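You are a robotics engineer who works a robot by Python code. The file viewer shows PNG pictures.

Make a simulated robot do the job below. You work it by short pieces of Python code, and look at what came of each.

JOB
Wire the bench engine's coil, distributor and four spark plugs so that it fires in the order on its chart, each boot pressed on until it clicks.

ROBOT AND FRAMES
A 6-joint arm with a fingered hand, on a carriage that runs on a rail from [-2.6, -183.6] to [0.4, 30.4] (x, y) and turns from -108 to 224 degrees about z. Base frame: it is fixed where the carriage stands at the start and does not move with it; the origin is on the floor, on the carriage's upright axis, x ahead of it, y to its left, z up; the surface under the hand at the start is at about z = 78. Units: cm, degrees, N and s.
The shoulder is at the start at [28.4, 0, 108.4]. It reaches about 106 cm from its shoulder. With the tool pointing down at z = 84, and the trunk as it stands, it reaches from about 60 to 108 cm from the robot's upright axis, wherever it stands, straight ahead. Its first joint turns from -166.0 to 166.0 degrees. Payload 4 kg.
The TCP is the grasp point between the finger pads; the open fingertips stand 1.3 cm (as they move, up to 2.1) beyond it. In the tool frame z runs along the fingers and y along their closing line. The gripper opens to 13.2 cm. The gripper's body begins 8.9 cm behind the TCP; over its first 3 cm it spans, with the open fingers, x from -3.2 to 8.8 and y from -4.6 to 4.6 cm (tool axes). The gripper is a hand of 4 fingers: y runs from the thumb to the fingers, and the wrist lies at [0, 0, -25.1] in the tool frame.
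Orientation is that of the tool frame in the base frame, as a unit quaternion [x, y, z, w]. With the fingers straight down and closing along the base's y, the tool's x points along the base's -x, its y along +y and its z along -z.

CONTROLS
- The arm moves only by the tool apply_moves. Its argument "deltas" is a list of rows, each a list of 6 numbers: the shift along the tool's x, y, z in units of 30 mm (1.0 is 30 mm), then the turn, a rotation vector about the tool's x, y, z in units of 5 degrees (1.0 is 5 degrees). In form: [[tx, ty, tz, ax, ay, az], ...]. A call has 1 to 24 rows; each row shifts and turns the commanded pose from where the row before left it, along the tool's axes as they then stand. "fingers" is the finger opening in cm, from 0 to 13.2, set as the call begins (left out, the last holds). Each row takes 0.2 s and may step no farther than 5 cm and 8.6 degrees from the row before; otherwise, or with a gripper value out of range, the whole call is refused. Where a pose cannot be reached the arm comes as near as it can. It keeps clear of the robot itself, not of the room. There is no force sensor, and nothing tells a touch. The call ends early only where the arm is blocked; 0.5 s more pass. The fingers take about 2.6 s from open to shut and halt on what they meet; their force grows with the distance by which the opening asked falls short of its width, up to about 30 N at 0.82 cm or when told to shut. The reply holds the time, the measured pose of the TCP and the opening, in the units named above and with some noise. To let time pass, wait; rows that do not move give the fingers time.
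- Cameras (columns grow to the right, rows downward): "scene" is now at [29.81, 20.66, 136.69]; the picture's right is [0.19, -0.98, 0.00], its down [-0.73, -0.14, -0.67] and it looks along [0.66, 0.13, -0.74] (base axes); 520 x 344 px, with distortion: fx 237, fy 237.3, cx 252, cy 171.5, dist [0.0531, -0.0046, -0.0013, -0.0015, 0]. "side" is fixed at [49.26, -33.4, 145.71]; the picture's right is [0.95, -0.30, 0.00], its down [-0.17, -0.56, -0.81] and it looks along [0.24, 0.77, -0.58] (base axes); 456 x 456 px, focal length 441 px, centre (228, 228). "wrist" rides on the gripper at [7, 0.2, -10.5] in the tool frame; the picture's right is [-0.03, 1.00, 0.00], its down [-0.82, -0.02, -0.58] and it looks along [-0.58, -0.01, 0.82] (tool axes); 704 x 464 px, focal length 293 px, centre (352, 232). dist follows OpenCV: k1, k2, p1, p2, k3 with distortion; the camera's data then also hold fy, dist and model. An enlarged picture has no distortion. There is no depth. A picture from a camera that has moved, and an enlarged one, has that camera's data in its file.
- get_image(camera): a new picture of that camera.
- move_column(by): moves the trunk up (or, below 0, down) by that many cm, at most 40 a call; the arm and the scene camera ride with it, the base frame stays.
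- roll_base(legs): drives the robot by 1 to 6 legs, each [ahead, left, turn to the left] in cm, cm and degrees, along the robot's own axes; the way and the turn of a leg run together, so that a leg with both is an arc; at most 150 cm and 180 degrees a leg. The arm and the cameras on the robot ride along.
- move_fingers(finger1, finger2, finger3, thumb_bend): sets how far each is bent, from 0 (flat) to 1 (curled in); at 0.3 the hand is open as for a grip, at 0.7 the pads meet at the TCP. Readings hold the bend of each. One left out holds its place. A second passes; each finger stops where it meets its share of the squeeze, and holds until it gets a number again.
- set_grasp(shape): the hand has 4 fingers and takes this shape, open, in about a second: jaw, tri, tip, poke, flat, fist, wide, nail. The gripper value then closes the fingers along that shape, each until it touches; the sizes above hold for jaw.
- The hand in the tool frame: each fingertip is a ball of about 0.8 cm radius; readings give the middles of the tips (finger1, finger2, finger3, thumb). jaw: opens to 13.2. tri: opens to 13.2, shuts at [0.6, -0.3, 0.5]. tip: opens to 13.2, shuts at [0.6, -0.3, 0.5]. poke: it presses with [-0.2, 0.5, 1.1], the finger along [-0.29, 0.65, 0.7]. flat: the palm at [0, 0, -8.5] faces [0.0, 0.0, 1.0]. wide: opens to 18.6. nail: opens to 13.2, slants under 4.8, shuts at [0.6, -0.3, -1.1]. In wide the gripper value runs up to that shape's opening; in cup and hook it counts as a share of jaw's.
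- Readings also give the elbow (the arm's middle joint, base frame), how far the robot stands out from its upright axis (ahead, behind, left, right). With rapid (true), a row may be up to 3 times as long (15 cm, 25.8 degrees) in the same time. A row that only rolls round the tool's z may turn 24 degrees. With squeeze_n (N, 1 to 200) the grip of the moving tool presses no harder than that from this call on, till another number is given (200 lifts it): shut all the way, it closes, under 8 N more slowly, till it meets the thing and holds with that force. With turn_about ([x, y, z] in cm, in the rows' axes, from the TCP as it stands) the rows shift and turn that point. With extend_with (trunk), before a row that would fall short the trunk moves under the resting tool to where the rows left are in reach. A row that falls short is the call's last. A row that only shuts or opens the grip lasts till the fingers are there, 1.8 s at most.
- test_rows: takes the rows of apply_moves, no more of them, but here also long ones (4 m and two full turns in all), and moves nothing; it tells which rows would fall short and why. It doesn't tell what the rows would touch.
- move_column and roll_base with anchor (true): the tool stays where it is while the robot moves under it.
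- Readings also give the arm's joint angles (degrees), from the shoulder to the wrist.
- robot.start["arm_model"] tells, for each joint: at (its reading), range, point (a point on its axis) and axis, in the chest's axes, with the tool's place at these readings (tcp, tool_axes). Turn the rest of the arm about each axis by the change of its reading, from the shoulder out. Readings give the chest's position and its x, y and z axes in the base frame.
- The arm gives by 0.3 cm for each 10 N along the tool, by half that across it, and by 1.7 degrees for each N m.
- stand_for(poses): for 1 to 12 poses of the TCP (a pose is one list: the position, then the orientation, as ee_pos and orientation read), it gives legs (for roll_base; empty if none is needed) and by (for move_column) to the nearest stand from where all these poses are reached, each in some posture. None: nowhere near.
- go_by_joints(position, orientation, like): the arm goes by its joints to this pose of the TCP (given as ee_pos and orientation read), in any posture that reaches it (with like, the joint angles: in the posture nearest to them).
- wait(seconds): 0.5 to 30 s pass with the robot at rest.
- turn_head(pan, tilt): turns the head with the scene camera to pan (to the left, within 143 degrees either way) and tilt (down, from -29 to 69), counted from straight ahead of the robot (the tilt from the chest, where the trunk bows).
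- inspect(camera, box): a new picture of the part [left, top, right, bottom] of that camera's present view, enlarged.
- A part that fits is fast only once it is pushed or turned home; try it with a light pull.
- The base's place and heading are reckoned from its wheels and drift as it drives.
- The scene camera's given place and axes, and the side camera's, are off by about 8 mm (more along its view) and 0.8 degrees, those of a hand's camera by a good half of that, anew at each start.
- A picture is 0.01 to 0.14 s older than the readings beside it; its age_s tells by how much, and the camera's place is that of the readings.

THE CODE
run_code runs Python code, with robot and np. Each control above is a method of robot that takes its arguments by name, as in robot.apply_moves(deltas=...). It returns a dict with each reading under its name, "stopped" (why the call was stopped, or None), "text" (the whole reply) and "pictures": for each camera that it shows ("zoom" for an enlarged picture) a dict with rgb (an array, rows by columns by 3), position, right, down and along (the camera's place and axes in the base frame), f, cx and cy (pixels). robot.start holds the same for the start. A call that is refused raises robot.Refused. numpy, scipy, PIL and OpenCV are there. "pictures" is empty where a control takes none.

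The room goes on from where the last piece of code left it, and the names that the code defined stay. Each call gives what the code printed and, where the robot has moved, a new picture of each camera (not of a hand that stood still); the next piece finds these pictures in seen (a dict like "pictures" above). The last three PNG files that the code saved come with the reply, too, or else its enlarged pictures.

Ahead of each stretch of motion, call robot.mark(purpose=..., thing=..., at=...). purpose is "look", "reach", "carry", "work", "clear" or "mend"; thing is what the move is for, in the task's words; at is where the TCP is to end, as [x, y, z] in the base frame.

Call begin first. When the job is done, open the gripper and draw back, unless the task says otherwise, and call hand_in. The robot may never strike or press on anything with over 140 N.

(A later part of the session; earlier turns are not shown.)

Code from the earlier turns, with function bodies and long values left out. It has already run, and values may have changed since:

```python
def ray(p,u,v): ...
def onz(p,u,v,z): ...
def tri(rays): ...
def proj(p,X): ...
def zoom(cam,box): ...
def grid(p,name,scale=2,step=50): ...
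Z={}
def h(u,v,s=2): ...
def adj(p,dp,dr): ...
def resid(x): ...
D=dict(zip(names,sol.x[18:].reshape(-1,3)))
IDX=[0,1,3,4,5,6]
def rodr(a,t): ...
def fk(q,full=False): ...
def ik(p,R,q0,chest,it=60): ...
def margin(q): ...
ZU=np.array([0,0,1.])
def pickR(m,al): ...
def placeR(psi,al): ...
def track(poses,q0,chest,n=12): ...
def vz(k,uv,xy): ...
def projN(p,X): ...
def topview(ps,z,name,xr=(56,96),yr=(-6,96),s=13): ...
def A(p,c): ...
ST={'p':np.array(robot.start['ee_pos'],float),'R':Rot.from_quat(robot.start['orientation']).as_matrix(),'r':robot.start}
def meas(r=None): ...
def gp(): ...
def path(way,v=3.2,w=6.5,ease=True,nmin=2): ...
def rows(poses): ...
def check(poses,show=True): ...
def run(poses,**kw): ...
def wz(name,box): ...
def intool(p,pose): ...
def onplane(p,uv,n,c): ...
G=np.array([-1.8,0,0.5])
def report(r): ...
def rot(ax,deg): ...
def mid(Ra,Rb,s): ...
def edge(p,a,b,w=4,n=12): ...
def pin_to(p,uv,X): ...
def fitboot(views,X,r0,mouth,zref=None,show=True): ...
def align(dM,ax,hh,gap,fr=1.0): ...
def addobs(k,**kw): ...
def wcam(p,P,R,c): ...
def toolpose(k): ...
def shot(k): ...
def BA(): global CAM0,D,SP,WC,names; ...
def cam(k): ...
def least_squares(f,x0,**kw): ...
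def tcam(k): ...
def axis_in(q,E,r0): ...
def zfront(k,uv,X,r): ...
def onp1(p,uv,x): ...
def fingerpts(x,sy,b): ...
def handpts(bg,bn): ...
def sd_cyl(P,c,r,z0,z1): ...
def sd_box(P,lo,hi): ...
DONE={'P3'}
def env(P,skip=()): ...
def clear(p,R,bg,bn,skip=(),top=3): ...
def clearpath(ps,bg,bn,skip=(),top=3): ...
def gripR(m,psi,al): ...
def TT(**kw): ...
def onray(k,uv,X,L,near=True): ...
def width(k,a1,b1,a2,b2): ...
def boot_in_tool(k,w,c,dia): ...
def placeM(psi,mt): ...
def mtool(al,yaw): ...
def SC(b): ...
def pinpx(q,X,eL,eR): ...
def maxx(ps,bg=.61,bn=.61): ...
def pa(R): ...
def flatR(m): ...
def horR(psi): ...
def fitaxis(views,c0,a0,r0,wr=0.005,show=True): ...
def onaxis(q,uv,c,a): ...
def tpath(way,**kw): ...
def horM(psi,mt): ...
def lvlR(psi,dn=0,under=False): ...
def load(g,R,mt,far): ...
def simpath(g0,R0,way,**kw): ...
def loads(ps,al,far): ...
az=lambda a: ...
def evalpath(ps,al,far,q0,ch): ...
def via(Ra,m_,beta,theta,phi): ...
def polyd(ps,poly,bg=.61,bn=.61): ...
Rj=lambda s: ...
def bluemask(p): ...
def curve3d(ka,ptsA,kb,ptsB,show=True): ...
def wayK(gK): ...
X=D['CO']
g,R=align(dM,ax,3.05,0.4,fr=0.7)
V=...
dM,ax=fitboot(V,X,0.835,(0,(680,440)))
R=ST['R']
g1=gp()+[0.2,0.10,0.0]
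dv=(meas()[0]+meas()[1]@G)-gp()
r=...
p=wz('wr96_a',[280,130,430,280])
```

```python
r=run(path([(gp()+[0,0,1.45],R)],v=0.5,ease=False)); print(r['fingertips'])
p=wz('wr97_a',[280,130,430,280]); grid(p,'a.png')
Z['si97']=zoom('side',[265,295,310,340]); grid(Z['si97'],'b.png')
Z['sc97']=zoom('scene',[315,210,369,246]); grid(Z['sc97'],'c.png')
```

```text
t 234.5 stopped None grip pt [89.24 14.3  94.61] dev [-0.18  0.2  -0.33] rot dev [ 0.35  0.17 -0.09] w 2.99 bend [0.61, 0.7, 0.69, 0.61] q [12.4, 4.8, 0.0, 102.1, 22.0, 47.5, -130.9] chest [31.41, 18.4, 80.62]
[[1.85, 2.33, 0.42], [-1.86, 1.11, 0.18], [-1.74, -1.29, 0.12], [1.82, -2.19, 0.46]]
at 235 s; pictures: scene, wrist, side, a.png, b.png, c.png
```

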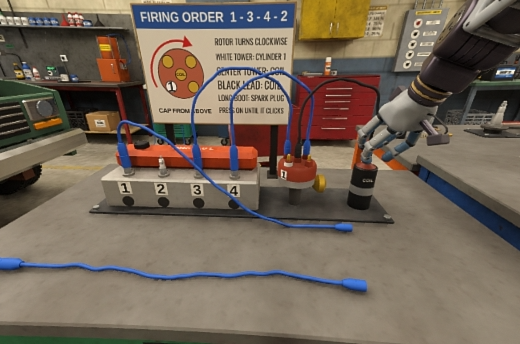

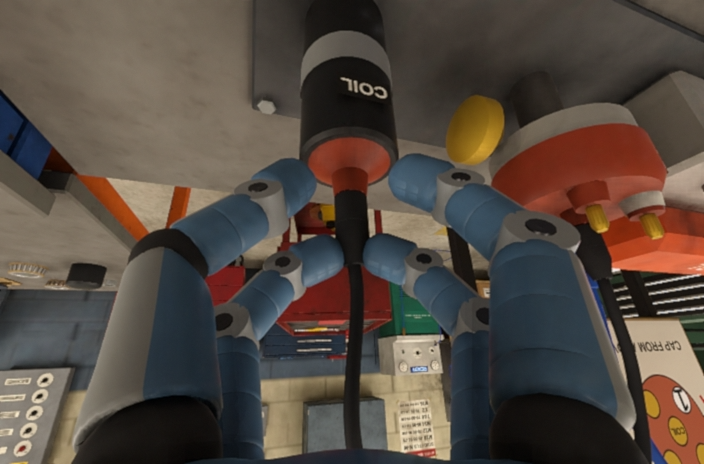

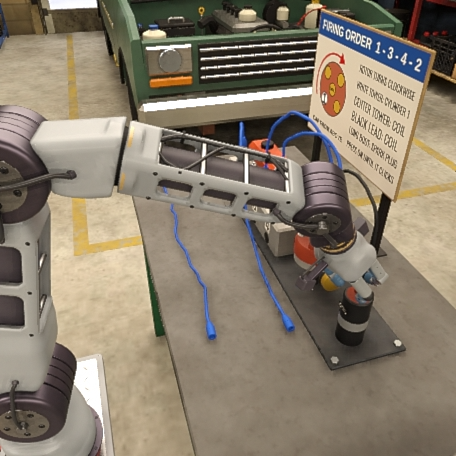

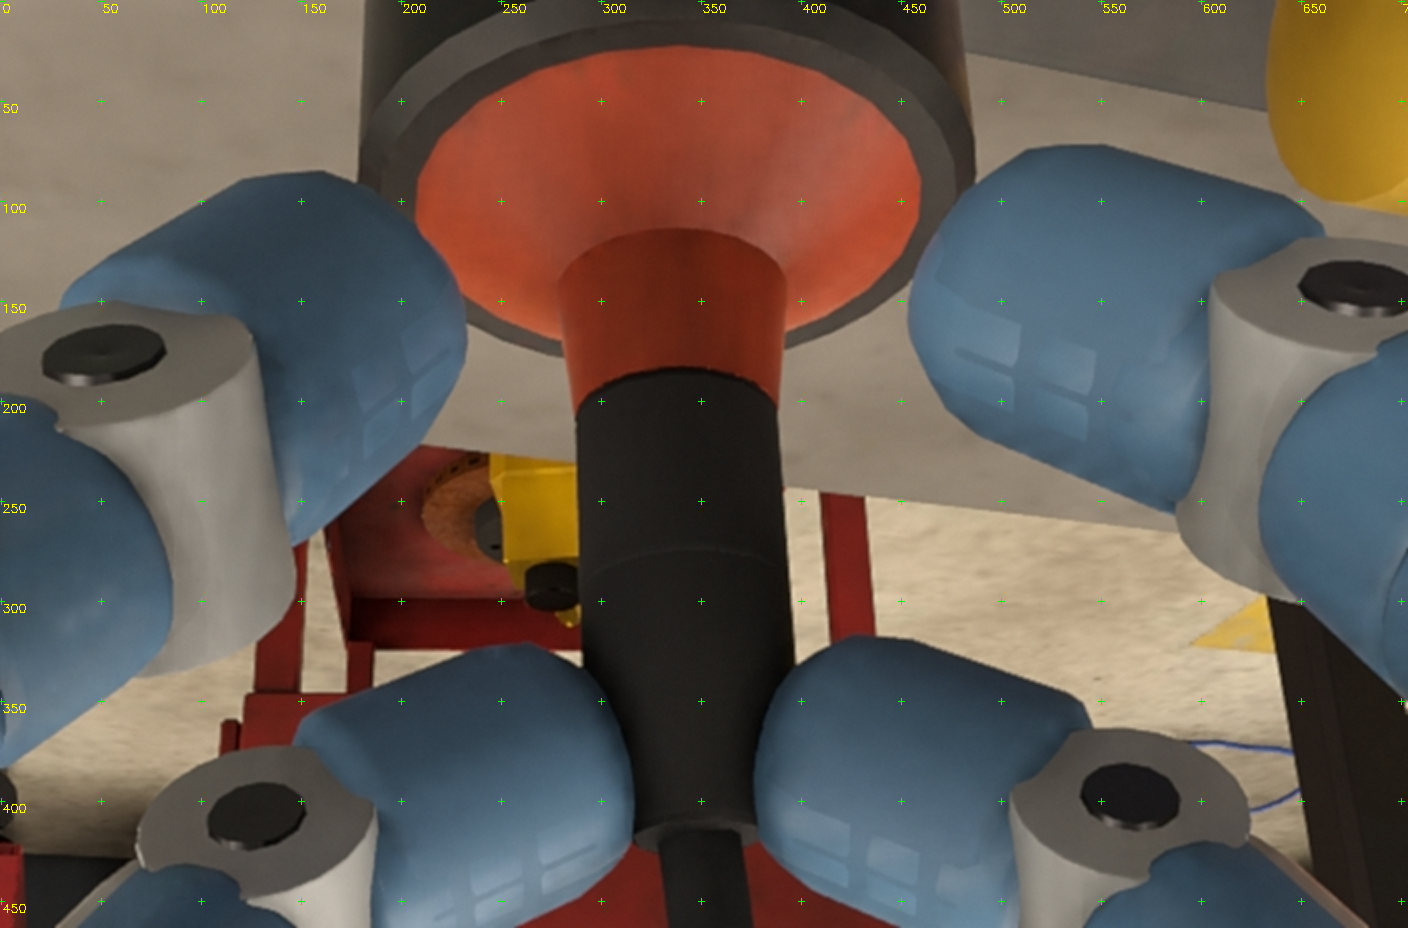

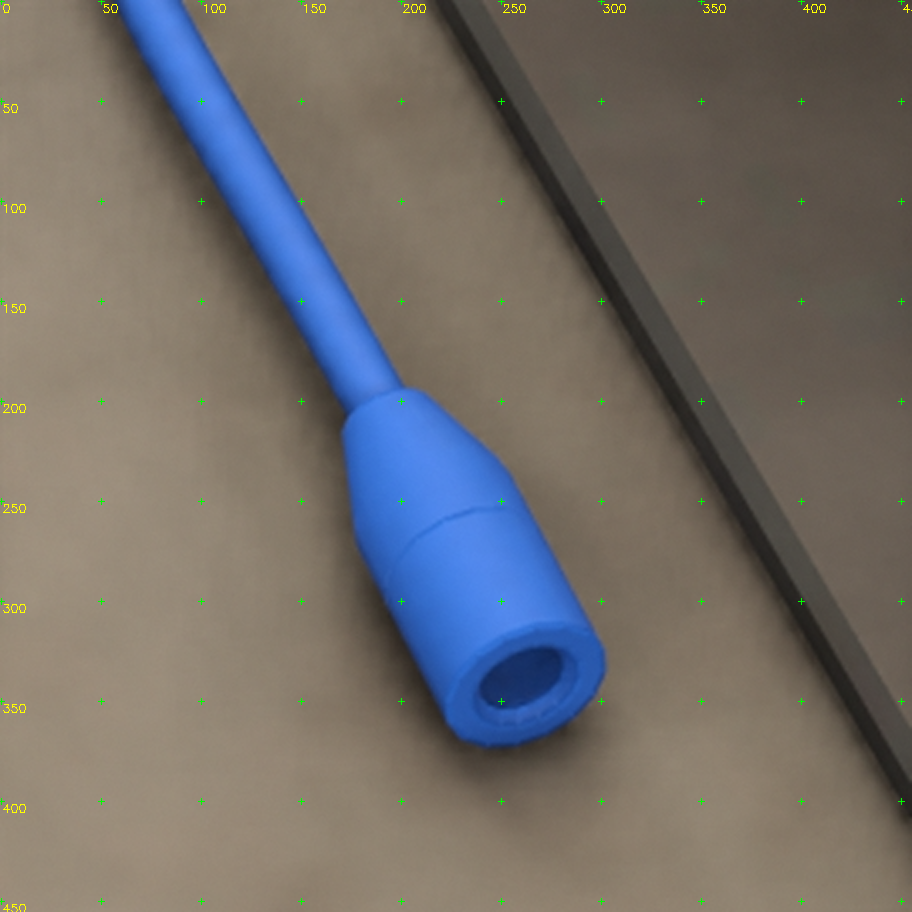

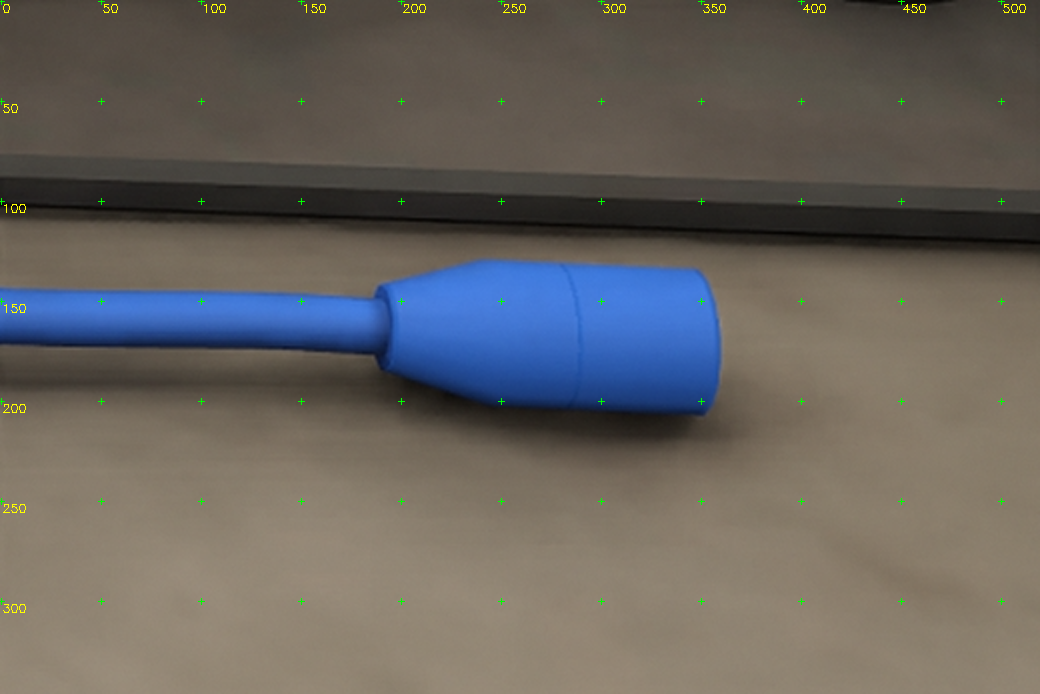

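```python
DONE.add('CO')
N=TT(si97=(383,412),sc97=(384,326)); Mo=TT(si97=(525,684),sc97=(700,341)); m=Mo-N; print(np.linalg.norm(m)); m/=np.linalg.norm(m); print(m.round(3),np.degrees(np.arctan2(m[1],m[0])))
print('side only',onz(cam('si97'),*h(383,412),78.85).round(2),onz(cam('si97'),*h(525,684),78.8).round(2))
print('plate edge',[onz(cam('si97'),*h(*uv),77.95).round(2) for uv in ((440,15),(905,815))],[onz(cam('sc97'),*h(*uv),77.95).round(2) for uv in ((10,205),(1030,241))])
Z['si98']=zoom('side',[220,190,340,340]); grid(Z['si98'],'a.png'); Z['sc98']=zoom('scene',[110,110,360,245]); grid(Z['sc98'],'b.png')
def armclear(p_,R_,q,ch):
    _,_,pts,_=fk(q,True); W=p_+R_@np.array([0,0,-25.1]); E=pts[2]+ch
    S=np.array([np.r_[W,7.5]]+[np.r_[W+(E-W)*s,6.0] for s in (.15,.3,.5,.7)]); o=[(round(float((d-S[:,3]).min()),1),n) for n,d in env(S[:,:3]).items()]
    return sorted(o)[:2]
ch=np.array(ST['r']['chest position'])
for al in (56,62):
    for yaw in (0,6,12):
        Ra=rot(ZU,yaw+1e-9)@pickR(m,al); g=Mo-3.2*m; g[2]=78.85; qq,_=ik(g-Ra@G,Ra,np.array([-30,20,110,-70,70,100.]),ch)
        print(al,yaw,clear(g-Ra@G,Ra,.635,.635,top=4),armclear(g-Ra@G,Ra,qq,ch),qq.round())
```

```text
[79.1  22.72 78.96] [0.13, 0.13]
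[79.03 19.09 78.9 ] [0.12, 0.12]
3.632338794349404
[-0.02 -1.   -0.02] -91.17014424665308
side only [79.27 22.94 78.85] [79.18 19.28 78.8 ]
plate edge [array([82.56, 28.78, 77.95]), array([82.41, 17.3 , 77.95])] [array([82.56, 26.26, 77.95]), array([82.31, 13.83, 77.95])]
56 0 [(-0.08, 'grip', 'plate'), (-0.01, 'grip', 'table'), (0.67, 'palm', 'cap'), (0.9, 'grip', 'cap')] [(0.1, 'P4'), (0.8, 'P4c')] [-27.  27. 104. -47.  85. 228.]
56 6 [(-0.02, 'grip', 'plate'), (-0.01, 'grip', 'table'), (1.51, 'palm', 'cap'), (1.52, 'grip', 'cap')] [(2.1, 'P4'), (2.8, 'P4c')] [-28.  25. 108. -51.  82. 227.]
56 12 [(-0.01, 'grip', 'table'), (0.02, 'grip', 'plate'), (2.08, 'grip', 'cap'), (2.2, 'free', 'cap')] [(4.1, 'P4'), (4.6, 'block')] [-28.  23. 111. -54.  78. 226.]
62 0 [(-0.18, 'grip', 'plate'), (-0.01, 'grip', 'table'), (0.67, 'palm', 'cap'), (1.1, 'grip', 'cap')] [(-0.5, 'P4'), (-0.1, 'block')] [-28.  30. 104. -50.  89. 231.]
62 6 [(-0.17, 'grip', 'plate'), (-0.01, 'grip', 'table'), (1.51, 'palm', 'cap'), (1.67, 'free', 'cap')] [(1.7, 'block'), (1.8, 'P4')] [-29.  28. 108. -54.  86. 230.]
62 12 [(-0.12, 'grip', 'plate'), (-0.01, 'grip', 'table'), (1.99, 'free', 'cap'), (2.33, 'palm', 'cap')] [(3.6, 'block'), (4.0, 'P4')] [-30.  25. 112. -57.  82. 229.]
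at 235 s; pictures: a.png, b.png
```

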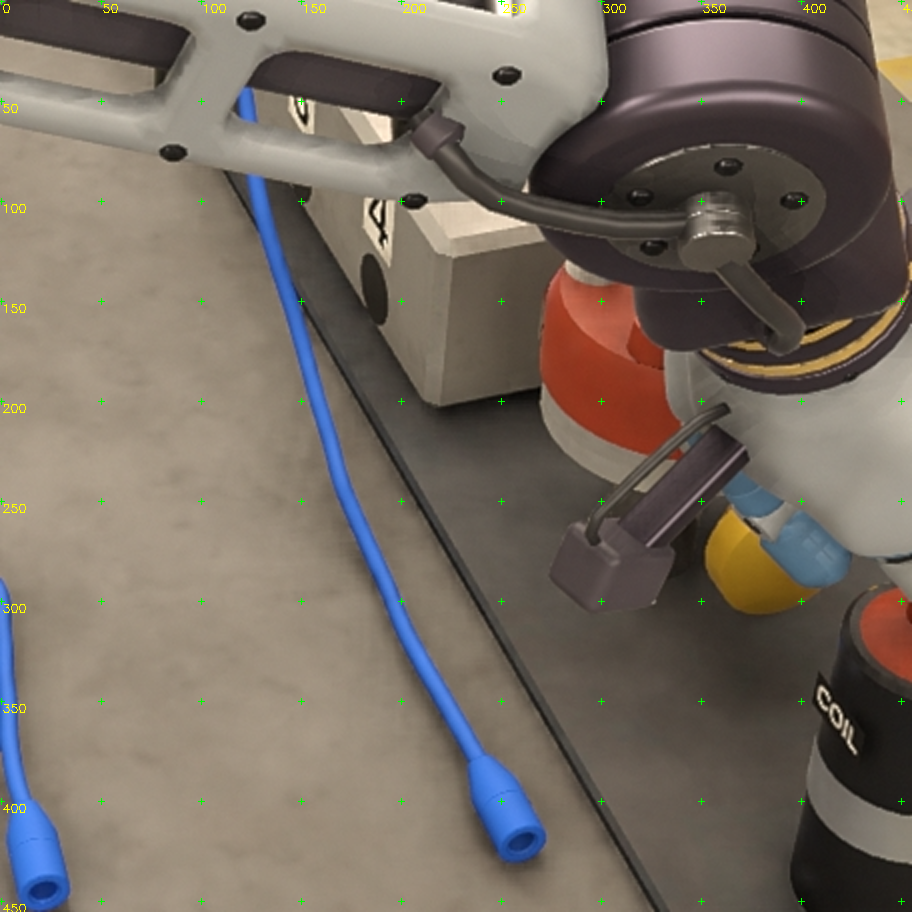

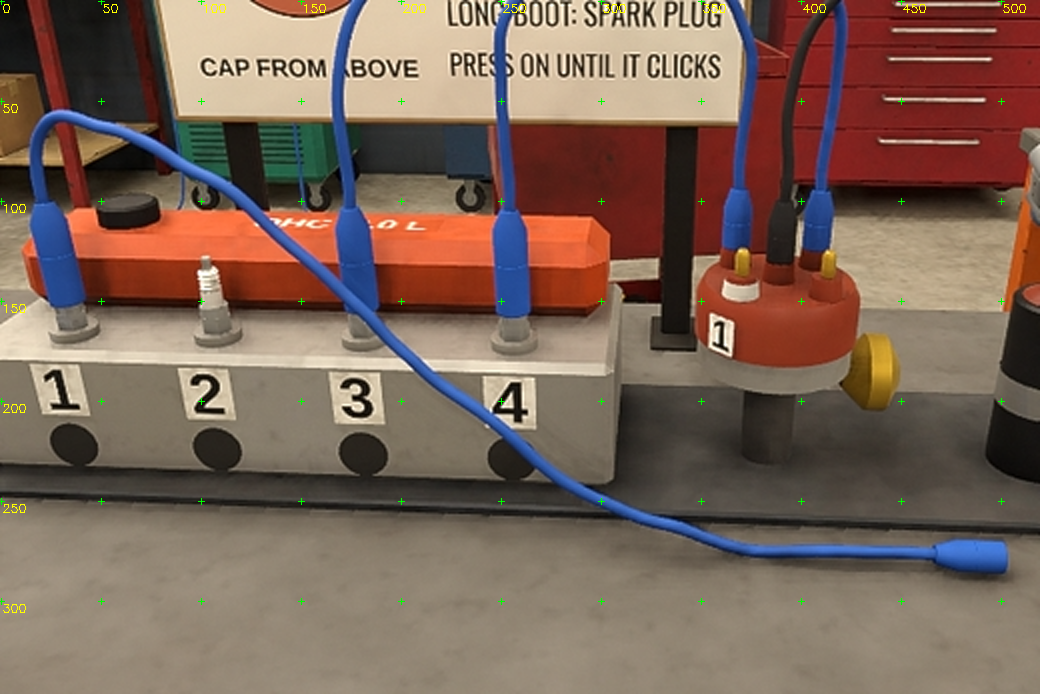

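```python
from PIL import Image
for k in ['scene','side','wrist']:
    r=robot.get_image(camera=k); p=r['pictures'][k]
    Image.fromarray(p['rgb']).resize((p['rgb'].shape[1]*2,p['rgb'].shape[0]*2),Image.LANCZOS).save('v_%s.png'%k)
print(r['text'][:1500])
```

```text
taken
at 235 s; pictures: v_scene.png, v_side.png, v_wrist.png
```

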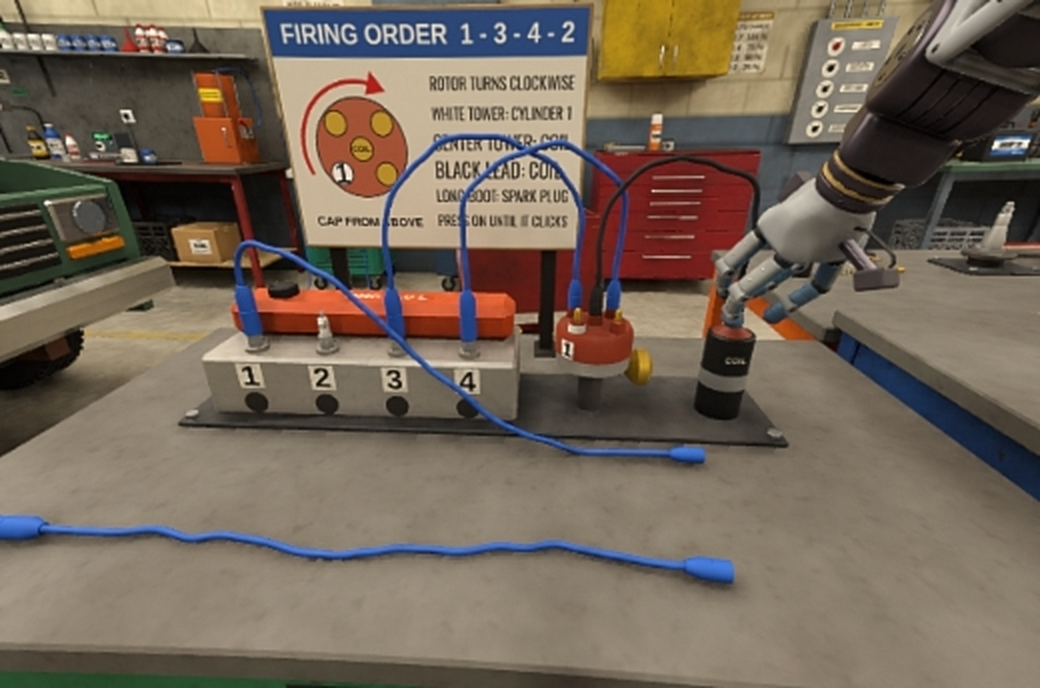

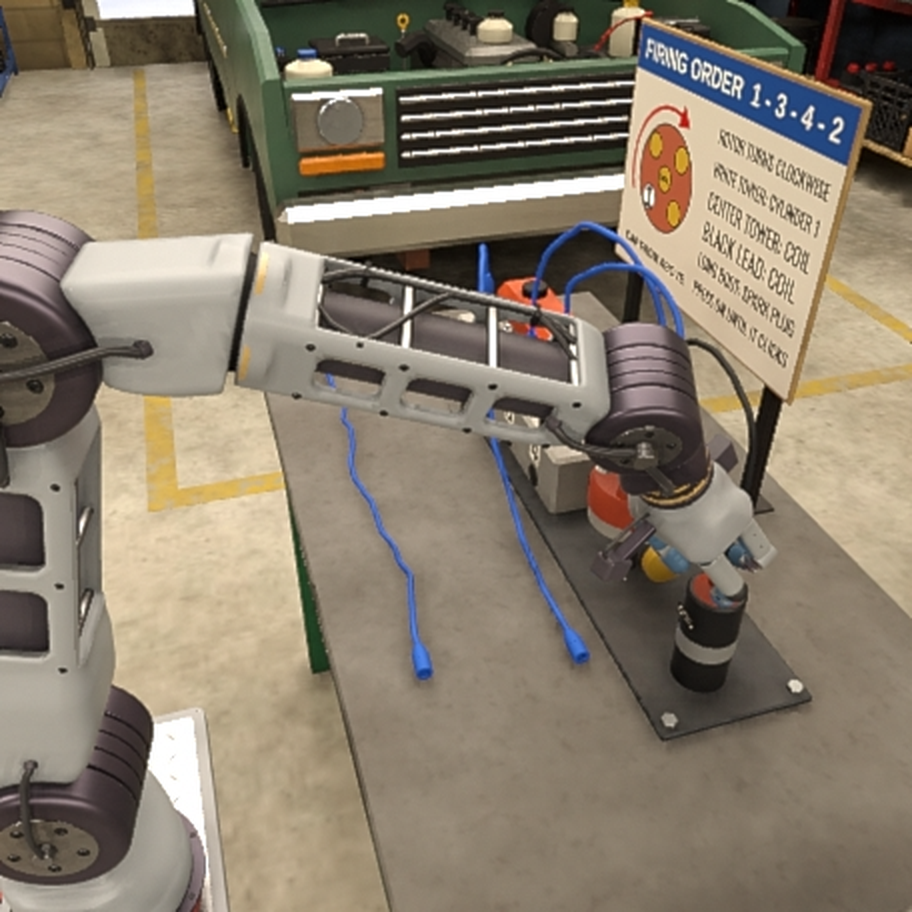

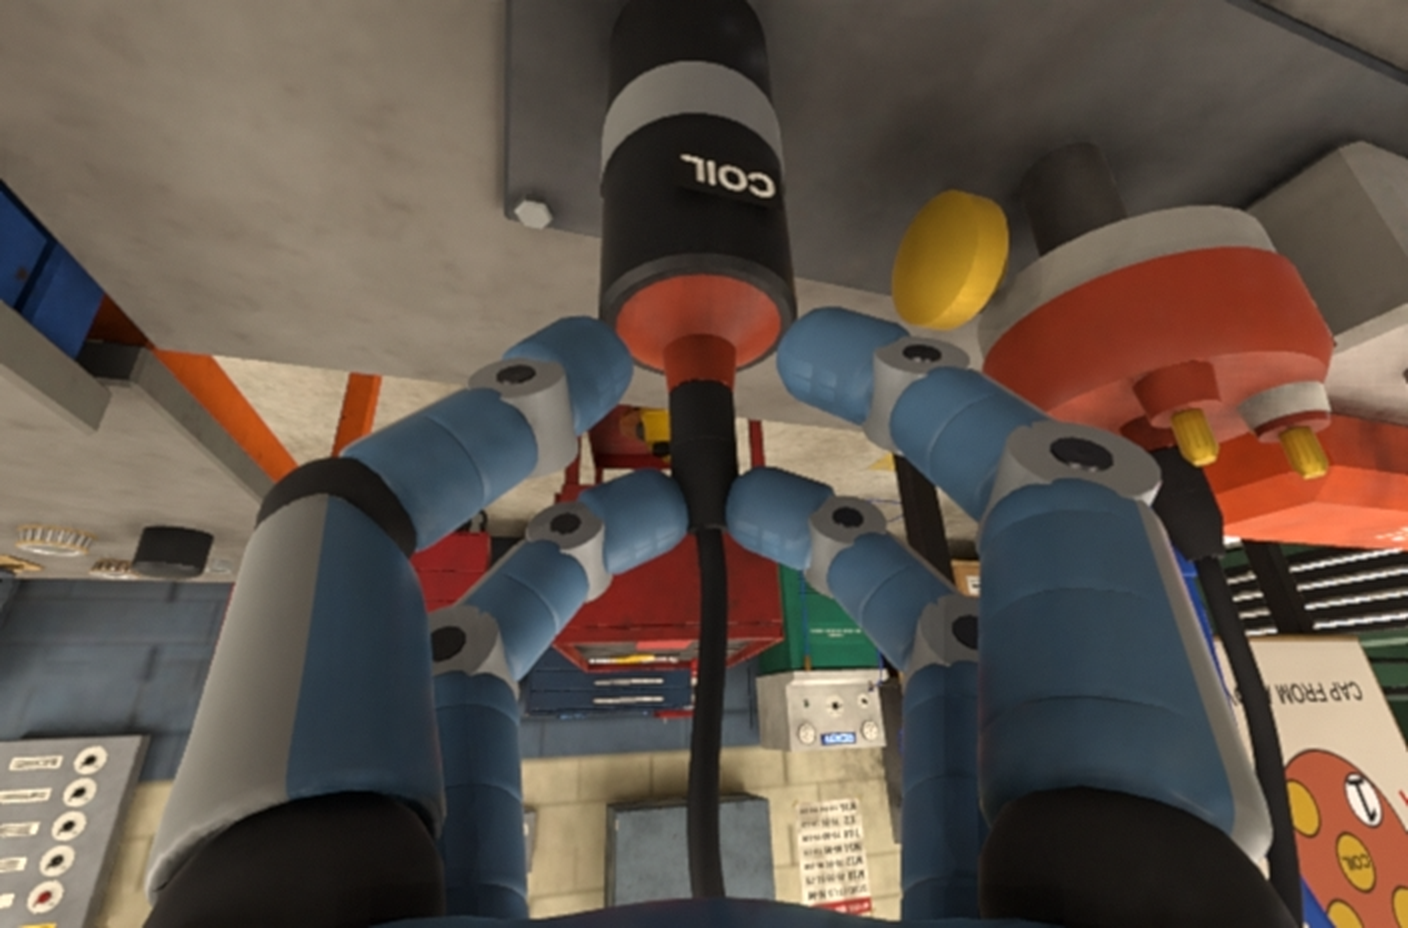

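```python
Z['sc_c1']=zoom('scene',[100,90,380,275]); Z['si_c1']=zoom('side',[210,110,400,350])
grid(Z['sc_c1'],'a.png'); grid(Z['si_c1'],'b.png'); print(Z['sc_c1']['rgb'].shape,Z['si_c1']['rgb'].shape)
```

```text
(347, 520, 3) (456, 456, 3)
at 235 s; pictures: a.png, b.png
```

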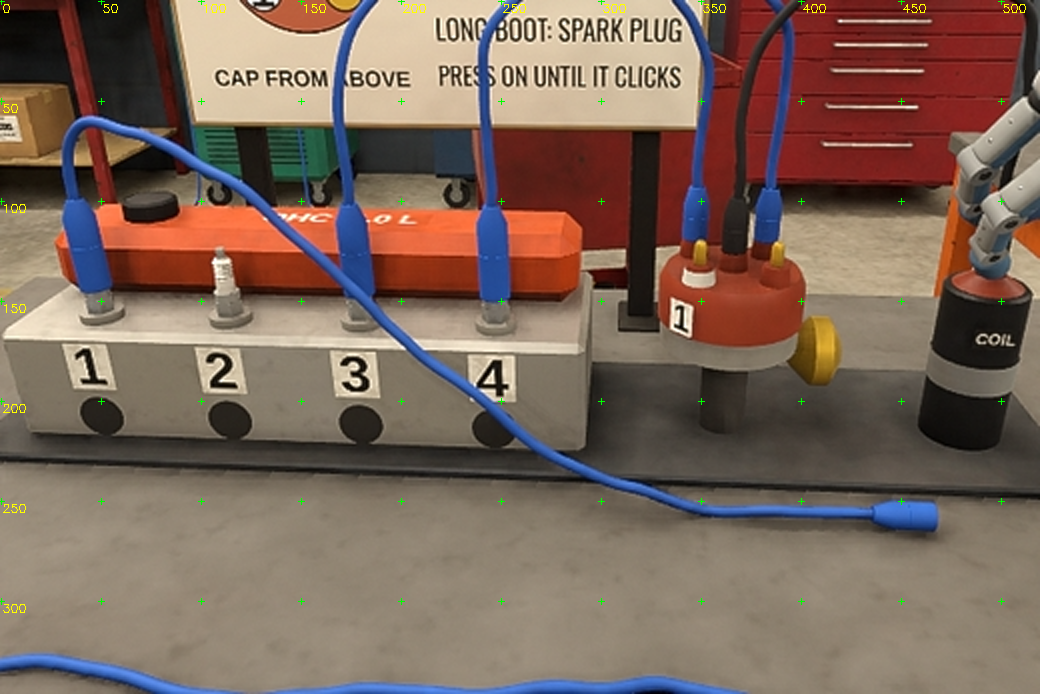

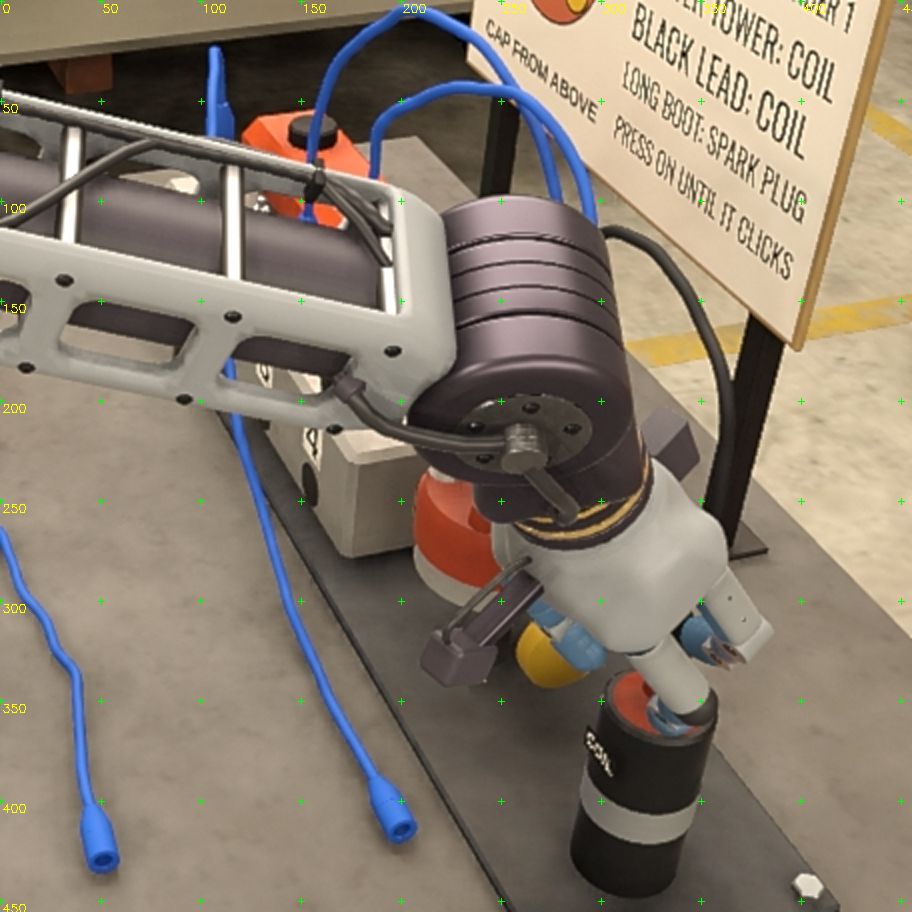

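```python
polyC=curve3d('sc_c1',[(870,514),(790,511),(710,510),(650,491),(580,470),(520,432),(470,392),(410,345),(370,303),(300,241),(240,186),(170,148),(110,126),(85,122)],
   'si_c1',[(378,782),(345,722),(322,680),(292,610),(262,510),(236,420),(229,362),(222,250),(218,130),(215,48)])
polyC=np.vstack([polyC,[87.6,73.07,99],[87.6,73.07,96]])
ch=np.array(ST['r']['chest position']); q0=np.array(ST['r']['joint angles'])[IDX]
m=(Mo-N); m[2]=0; m/=np.linalg.norm(m); print(m)
Gp=np.array([79.15,22.3,78.85])
for al in (58,62):
  for yaw in (0,6,12):
    for roll in (0,4):
      Rk=rot(ZU,yaw+1e-9)@rot(m,roll+1e-9)@pickR(m,al); p=Gp-Rk@G
      q,e=ik(p,Rk,[-29,27,108,-54,85,-130],ch)
      print(al,yaw,roll,q.round(0),clear(p,Rk,.62,.62,top=3),polyd([(p,Rk)],polyC[2:],.62,.62),armclear(p,Rk,q,ch))
```

```text
[79.3 22.8 78.8] 0.2
[79.5 27.5 78.5] 0.02
[79.7 32.3 78.3] 0.02
[79.6 36.  79.7] 0.03
[80.  40.3 80.9] 0.01
[79.9 43.9 83.6] 0.0
[79.6 46.8 86.4] 0.02
[80.3 50.2 89.1] 0.05
[80.8 52.5 91.5] 0.07
[81.8 56.5 94.9] 0.06
[82.8 59.9 97.9] 0.02
[84.2 64.4 99.8] 0.03
[ 85.4  68.4 100.8] 0.05
[ 86.1  70.3 100.9] 0.06
[-0.02 -1.    0.  ]
58 0 0 [ -27.   28.  104.  -48.   87. -131.] [(-0.22, 'grip', 'plate'), (-0.03, 'grip', 'table'), (0.61, 'palm', 'cap')] [(2.9, 'palm')] [(-0.2, 'P4'), (0.6, 'P4c')]
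58 0 4 [ -28.   27.  106.  -50.   85. -127.] [(-0.18, 'grip', 'table'), (-0.01, 'grip', 'plate'), (1.01, 'palm', 'cap')] [(2.9, 'palm')] [(0.8, 'P4'), (1.6, 'P4c')]
58 6 0 [ -28.   26.  108.  -52.   83. -132.] [(-0.18, 'grip', 'plate'), (-0.03, 'grip', 'table'), (1.47, 'palm', 'cap')] [(3.1, 'palm')] [(1.9, 'P4'), (2.5, 'block')]
58 6 4 [ -29.   25.  109.  -53.   81. -128.] [(-0.18, 'grip', 'table'), (0.04, 'grip', 'plate'), (1.66, 'grip', 'cap')] [(3.2, 'palm')] [(2.9, 'P4'), (3.3, 'block')]
58 12 0 [ -29.   24.  111.  -55.   79. -133.] [(-0.1, 'grip', 'plate'), (-0.03, 'grip', 'table'), (2.01, 'free', 'cap')] [(3.7, 'palm')] [(4.0, 'P4'), (4.2, 'block')]
58 12 4 [ -29.   23.  113.  -57.   77. -128.] [(-0.18, 'grip', 'table'), (0.1, 'grip', 'plate'), (2.16, 'grip', 'cap')] [(3.9, 'palm')] [(5.0, 'block'), (5.1, 'P4')]
62 0 0 [ -28.   30.  104.  -50.   89. -129.] [(-0.29, 'grip', 'plate'), (-0.03, 'grip', 'table'), (0.61, 'palm', 'cap')] [(1.1, 'palm')] [(-0.5, 'P4'), (-0.1, 'block')]
62 0 4 [ -29.   29.  105.  -52.   88. -125.] [(-0.18, 'grip', 'table'), (-0.07, 'grip', 'plate'), (1.0, 'palm', 'cap')] [(1.2, 'palm')] [(0.4, 'P4'), (0.6, 'block')]
62 6 0 [ -29.   28.  108.  -54.   86. -130.] [(-0.24, 'grip', 'plate'), (-0.03, 'grip', 'table'), (1.46, 'palm', 'cap')] [(1.6, 'palm')] [(1.6, 'block'), (1.7, 'P4')]
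62 6 4 [ -30.   27.  109.  -55.   84. -126.] [(-0.18, 'grip', 'table'), (-0.03, 'grip', 'plate'), (1.78, 'grip', 'cap')] [(2.0, 'palm')] [(2.4, 'block'), (2.6, 'P4')]
62 12 0 [ -30.   25.  111.  -57.   82. -131.] [(-0.17, 'grip', 'plate'), (-0.03, 'grip', 'table'), (1.86, 'free', 'cap')] [(2.8, 'palm')] [(3.5, 'block'), (4.0, 'P4')]
62 12 4 [ -30.   25.  113.  -59.   80. -126.] [(-0.18, 'grip', 'table'), (0.05, 'grip', 'plate'), (2.25, 'free', 'cap')] [(3.1, 'palm')] [(4.3, 'block'), (4.9, 'P4')]
at 235 s; pictures: none, as the robot has not moved
```

```python
Rk=rot(ZU,8)@rot(m,2)@pickR(m,60)
Gh=Gp+np.array([-0.1,1.2,2.8])
qk,e=ik(Gh-Rk@G,Rk,[-29,27,108,-54,85,-130],ch); print(qk.round(0),e)
R0=ST['R']; g0=gp(); d0=np.array([np.cos(np.radians(18)),np.sin(np.radians(18)),0])
g1=g0-4.0*d0+[0,0,0.8]
qa,_=ik(g1-R0@G,R0,q0,ch)
way=[(g1,R0)]
for s,g in [(.3,[81.0,15.0,94.5]),(.6,[79.0,19.5,90.0]),(.85,[79.0,22.8,85.0])]:
    way.append((g,fk(qa+(qk-qa)*s)[1]))
way.append((Gh,Rk))
ps=path(way); o=check(ps)
print([pa(R) for _,R in way])
print(clearpath(ps[2:],.62,.62,top=6))
print(min(polyd(ps,polyC,.62,.62)))
print([armclear(p_,R_,o[i,:6],ch)[0] for i,(p_,R_) in enumerate(ps)])
```

```text
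[ -30.   24.  107.  -53.   85. -132.] 0.00011417447989615266
n 22 end q [ -30.   24.  107.  -53.   85. -132.] err 0.0 max dq 4.6 margin 29.0 min|J5| 48.0
[(19, 58, 1), (-1, 83, -4), (-102, 66, -5), (-91, 43, -4), (-82, 30, -2)]
[((0.8, 18), ('grip', 'cap')), ((1.12, 16), ('palm', 'cap')), ((1.51, 19), ('free', 'cap')), ((1.92, 16), ('grip', 'T2')), ((2.39, 18), ('free', 'T2')), ((2.39, 19), ('grip', 'plate'))]
(2.3, 'grip')
[(15.8, 'COc'), (17.7, 'COc'), (18.4, 'COc'), (18.5, 'COc'), (18.3, 'COc'), (17.8, 'COc'), (17.2, 'COc'), (16.6, 'COc'), (16.0, 'COc'), (15.4, 'COc'), (14.9, 'COc'), (13.7, 'TCc'), (11.5, 'TCc'), (9.4, 'TCc'), (7.8, 'TCc'), (6.8, 'TCc'), (6.3, 'P4c'), (3.9, 'P4c'), (2.6, 'P4c'), (2.6, 'P4'), (2.6, 'P4'), (2.9, 'P4')]
at 235 s; pictures: none, as the robot has not moved
```

```python
Gh=Gp+np.array([-0.35,1.0,2.6])
way=[(g1,R0)]
for s,g in [(.3,[80.5,15.0,94.5]),(.6,[77.8,19.5,90.0]),(.85,[77.8,22.6,84.8])]:
    way.append((g,fk(qa+(qk-qa)*s)[1]))
way.append((Gh,Rk))
ps=path(way); o=check(ps); print(clearpath(ps[2:],.62,.62,top=4))
robot.mark(purpose='clear',thing='black lead boot on the coil',at=list((g1-R0@G).round(1)))
r=robot.move_fingers(finger2=0.62,finger3=0.62); report(r)
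robot.mark(purpose='reach',thing='short boot of lead 1',at=list((Gh-Rk@G).round(1)))
r=run(ps,fingers=2.3)
wz('wr99_a',[250,120,460,330]); grid(Z['wr99_a'],'a.png')
Z['si99']=zoom('side',[255,270,325,345]); grid(Z['si99'],'b.png')
print(r['fingertips'])
```

```text
n 22 end q [ -30.   24.  108.  -54.   85. -132.] err 0.0 max dq 4.6 margin 30.0 min|J5| 48.0
[((1.11, 19), ('grip', 'cap')), ((1.82, 19), ('free', 'cap')), ((2.21, 16), ('palm', 'cap')), ((2.33, 19), ('grip', 'plate'))]
t 235.7 stopped None grip pt [89.44 14.32 94.89] dev [ 0.02  0.21 -0.05] rot dev [0.18 0.14 0.1 ] w 3.0 bend [0.61, 0.62, 0.62, 0.61] q [12.3, 4.8, 0.0, 102.0, 22.0, 47.5, -130.9] chest [31.41, 18.41, 80.62]
t 240.5 stopped None grip pt [78.89 23.53 81.43] dev [ 0.09  0.22 -0.02] rot dev [ 0.32 -0.07  0.1 ] w 2.13 bend [0.63, 0.63, 0.63, 0.64] q [-30.0, 23.7, 0.0, 108.0, -53.4, 84.9, -131.3] chest [31.41, 18.41, 80.62]
[[1.84, 1.95, 0.5], [-1.73, 1.9, 0.47], [-1.72, -1.92, 0.61], [1.8, -1.91, 0.56]]
at 241 s; pictures: scene, wrist, side, a.png, b.png
```

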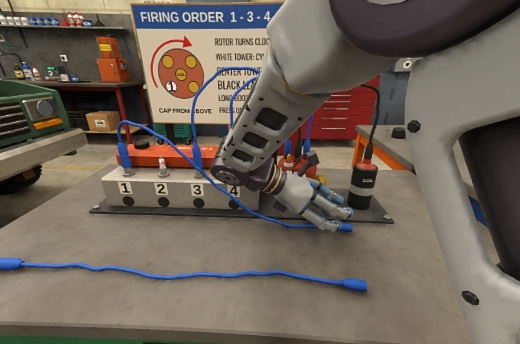

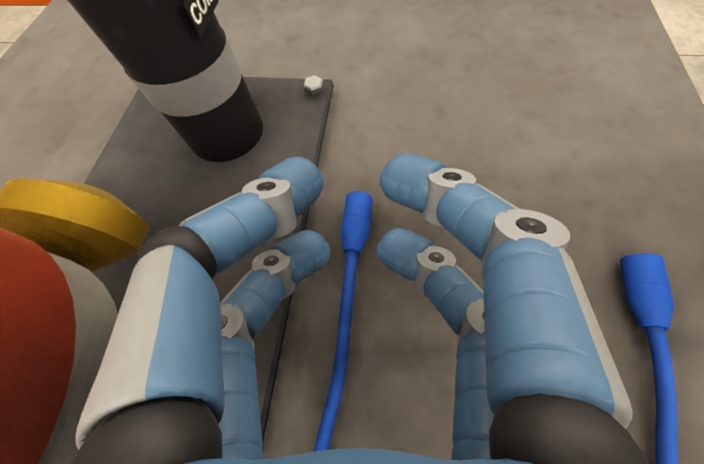

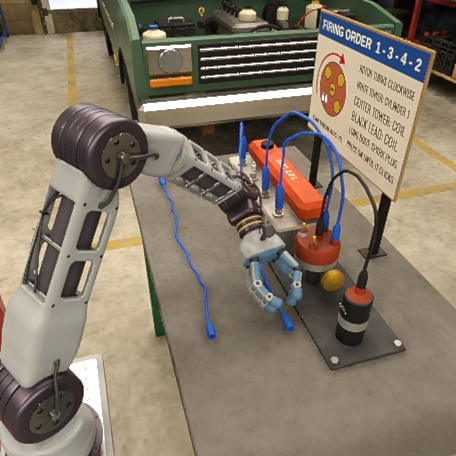

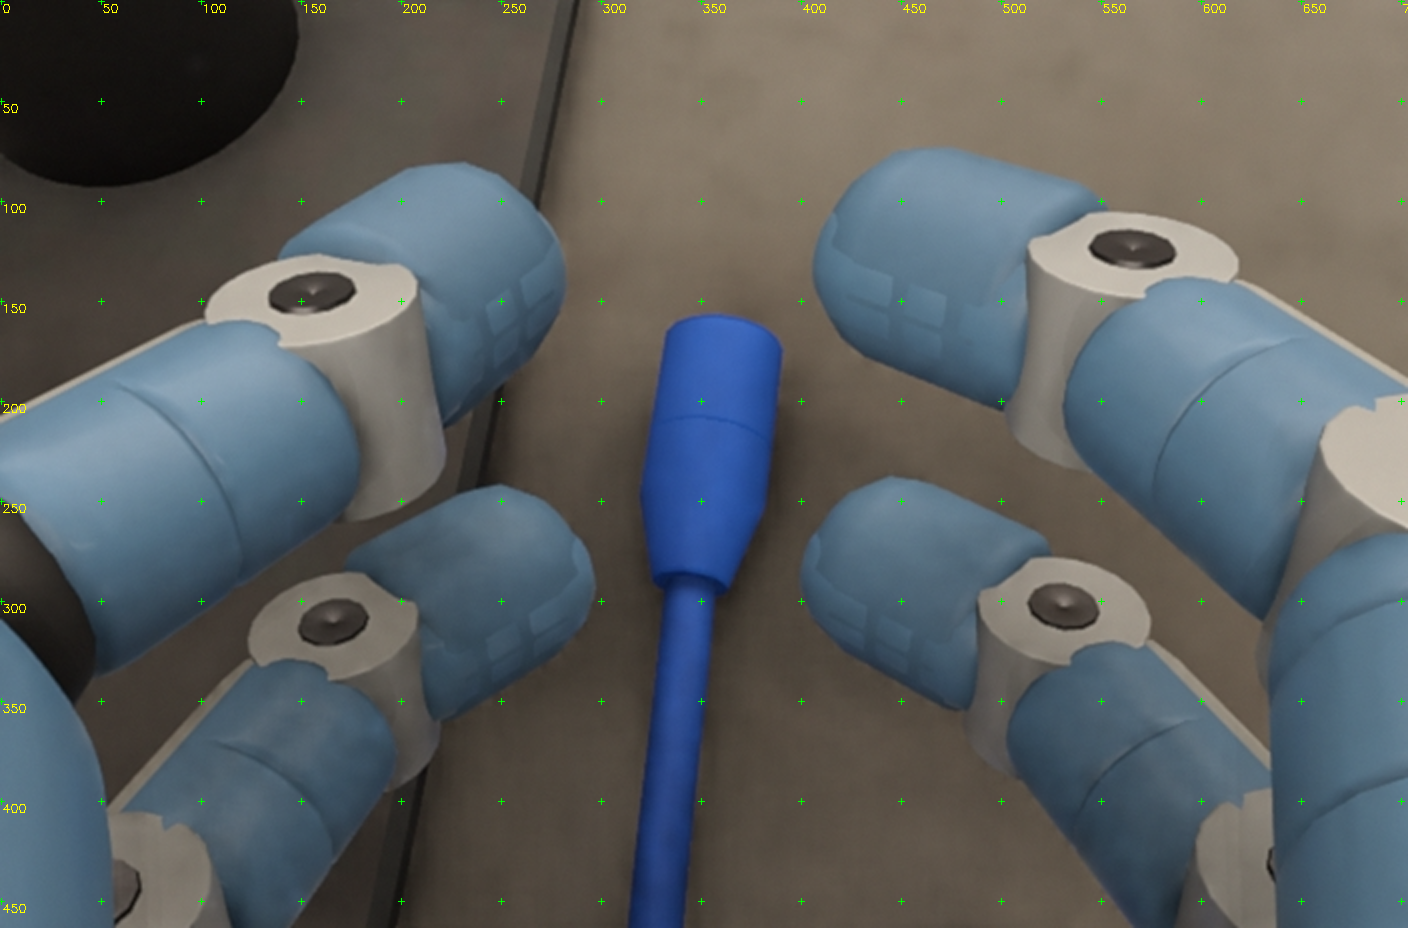

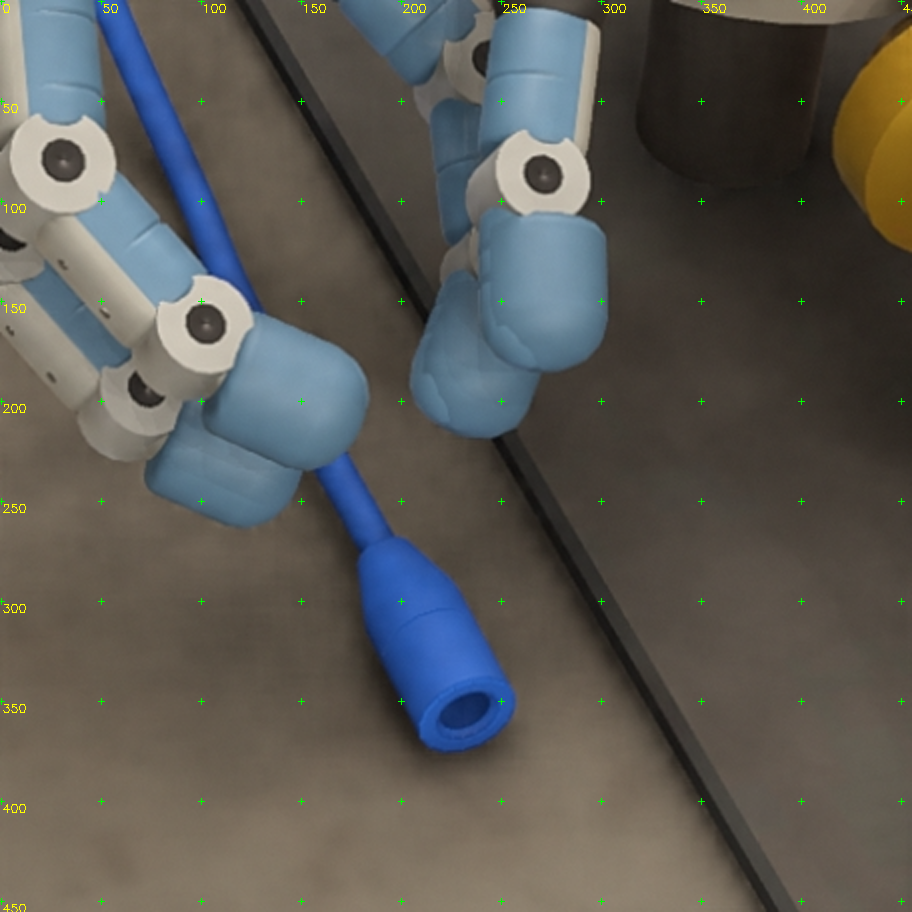

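```python
c=cam('wr99_a')
N=onz(c,*h(691,586),78.82); Mo=onz(c,*h(724,346),78.82); print(N,Mo,np.linalg.norm(N-Mo))
print('side',onz(cam('si99'),*h(378,550),78.82),onz(cam('si99'),*h(466,713),78.82))
TT(wr99_a=(691,586),si99=(378,550)); TT(wr99_a=(724,346),si99=(466,713))
print('plate top',onz(c,*h(560,0),78.75),onz(c,*h(470,470),78.75),onz(c,*h(368,920),78.75))
print('plate bottom',onz(c,*h(583,0),77.95),onz(c,*h(490,470),77.95),onz(c,*h(393,925),77.95))
print('width',np.linalg.norm(onz(c,*h(641,490),78.82)-onz(c,*h(766,505),78.82)))
m=(Mo-N); m[2]=0; m/=np.linalg.norm(m); print(m,np.degrees(np.arctan2(m[1],m[0])))
```

```text
[79.26 22.63 78.82] [79.16 19.01 78.82] 3.620364353453822
side [79.24 23.01 78.82] [79.17 19.29 78.82]
[79.17 22.76 79.11] [0.06, 0.06]
[79.12 19.14 79.02] [0.03, 0.03]
plate top [82.46 12.63 78.75] [82.46 21.17 78.75] [82.65 27.11 78.75]
plate bottom [82.29 11.81 77.95] [82.41 20.79 77.95] [82.57 27.08 77.95]
width 1.6918908582544303
[-0.03 -1.    0.  ] -91.47846272293214
at 241 s; pictures: none, as the robot has not moved
```

```python
Ga=Mo-3.2*m; Ga[2]=78.87; Ga[0]-=0.1
for al,yaw,roll in [(60,8,2),(60,8,3),(59,9,3)]:
    R_=rot(ZU,yaw)@rot(m,roll)@pickR(m,al)
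    print(al,yaw,roll,clear(Ga-R_@G,R_,.635,.635,top=3))
    for sy in(1,-1):
        S=np.array(fingerpts(-1.8,sy,.635))[:6]; P=Ga-R_@G+S[:,:3]@R_.T; print(np.c_[P,S[:,3]].round(2)[[0,2,3,4]].tolist())
```

```text
60 8 2 [(-0.06, 'grip', 'table'), (0.02, 'grip', 'plate'), (1.85, 'grip', 'cap')]
[[77.28, 22.03, 78.82, 0.88], [76.12, 22.89, 79.36, 0.98], [75.54, 23.32, 79.62, 1.1], [75.18, 23.95, 80.0, 1.1]]
[[81.0, 22.45, 78.95, 0.88], [81.9, 23.55, 79.56, 0.98], [82.35, 24.1, 79.86, 1.1], [82.53, 24.79, 80.26, 1.1]]
60 8 3 [(-0.09, 'grip', 'table'), (0.08, 'grip', 'plate'), (1.88, 'grip', 'cap')]
[[77.28, 22.03, 78.79, 0.88], [76.11, 22.89, 79.31, 0.98], [75.53, 23.32, 79.56, 1.1], [75.16, 23.95, 79.93, 1.1]]
[[81.0, 22.45, 78.99, 0.88], [81.89, 23.55, 79.61, 0.98], [82.33, 24.09, 79.92, 1.1], [82.5, 24.79, 80.32, 1.1]]
59 9 3 [(-0.09, 'grip', 'table'), (0.1, 'grip', 'plate'), (1.95, 'grip', 'cap')]
[[77.28, 22.0, 78.79, 0.88], [76.1, 22.82, 79.32, 0.98], [75.51, 23.24, 79.59, 1.1], [75.13, 23.86, 79.97, 1.1]]
[[81.0, 22.49, 78.99, 0.88], [81.86, 23.58, 79.63, 0.98], [82.3, 24.13, 79.95, 1.1], [82.46, 24.83, 80.36, 1.1]]
at 241 s; pictures: none, as the robot has not moved
```

```python
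Rk=rot(ZU,8)@rot(m,2.5)@pickR(m,60)
dev=np.array([0.09,0.22,-0.02]); Gc=Ga-dev
ps=path([(Gc+[0,0.15,1.0],Rk),(Gc,Rk)],v=1.0); print(len(ps))
robot.mark(purpose='reach',thing='short boot of lead 1',at=list((Gc-Rk@G).round(1)))
r=run(ps)
wz('wr100_a',[290,180,420,300]); grid(Z['wr100_a'],'a.png')
Z['si100']=zoom('side',[255,275,325,350]); grid(Z['si100'],'b.png')
print(r['fingertips'])
```

```text
5
t 241.8 stopped None grip pt [79.01 22.21 78.91] dev [-0.05  0.21  0.02] rot dev [ 0.2  -0.16 -0.11] w 2.12 bend [0.63, 0.63, 0.63, 0.64] q [-28.6, 25.3, 0.0, 110.1, -54.5, 82.1, -128.3] chest [31.4, 18.4, 80.63]
[[1.84, 1.95, 0.5], [-1.73, 1.9, 0.47], [-1.72, -1.92, 0.61], [1.8, -1.91, 0.56]]
at 242 s; pictures: scene, wrist, side, a.png, b.png
```

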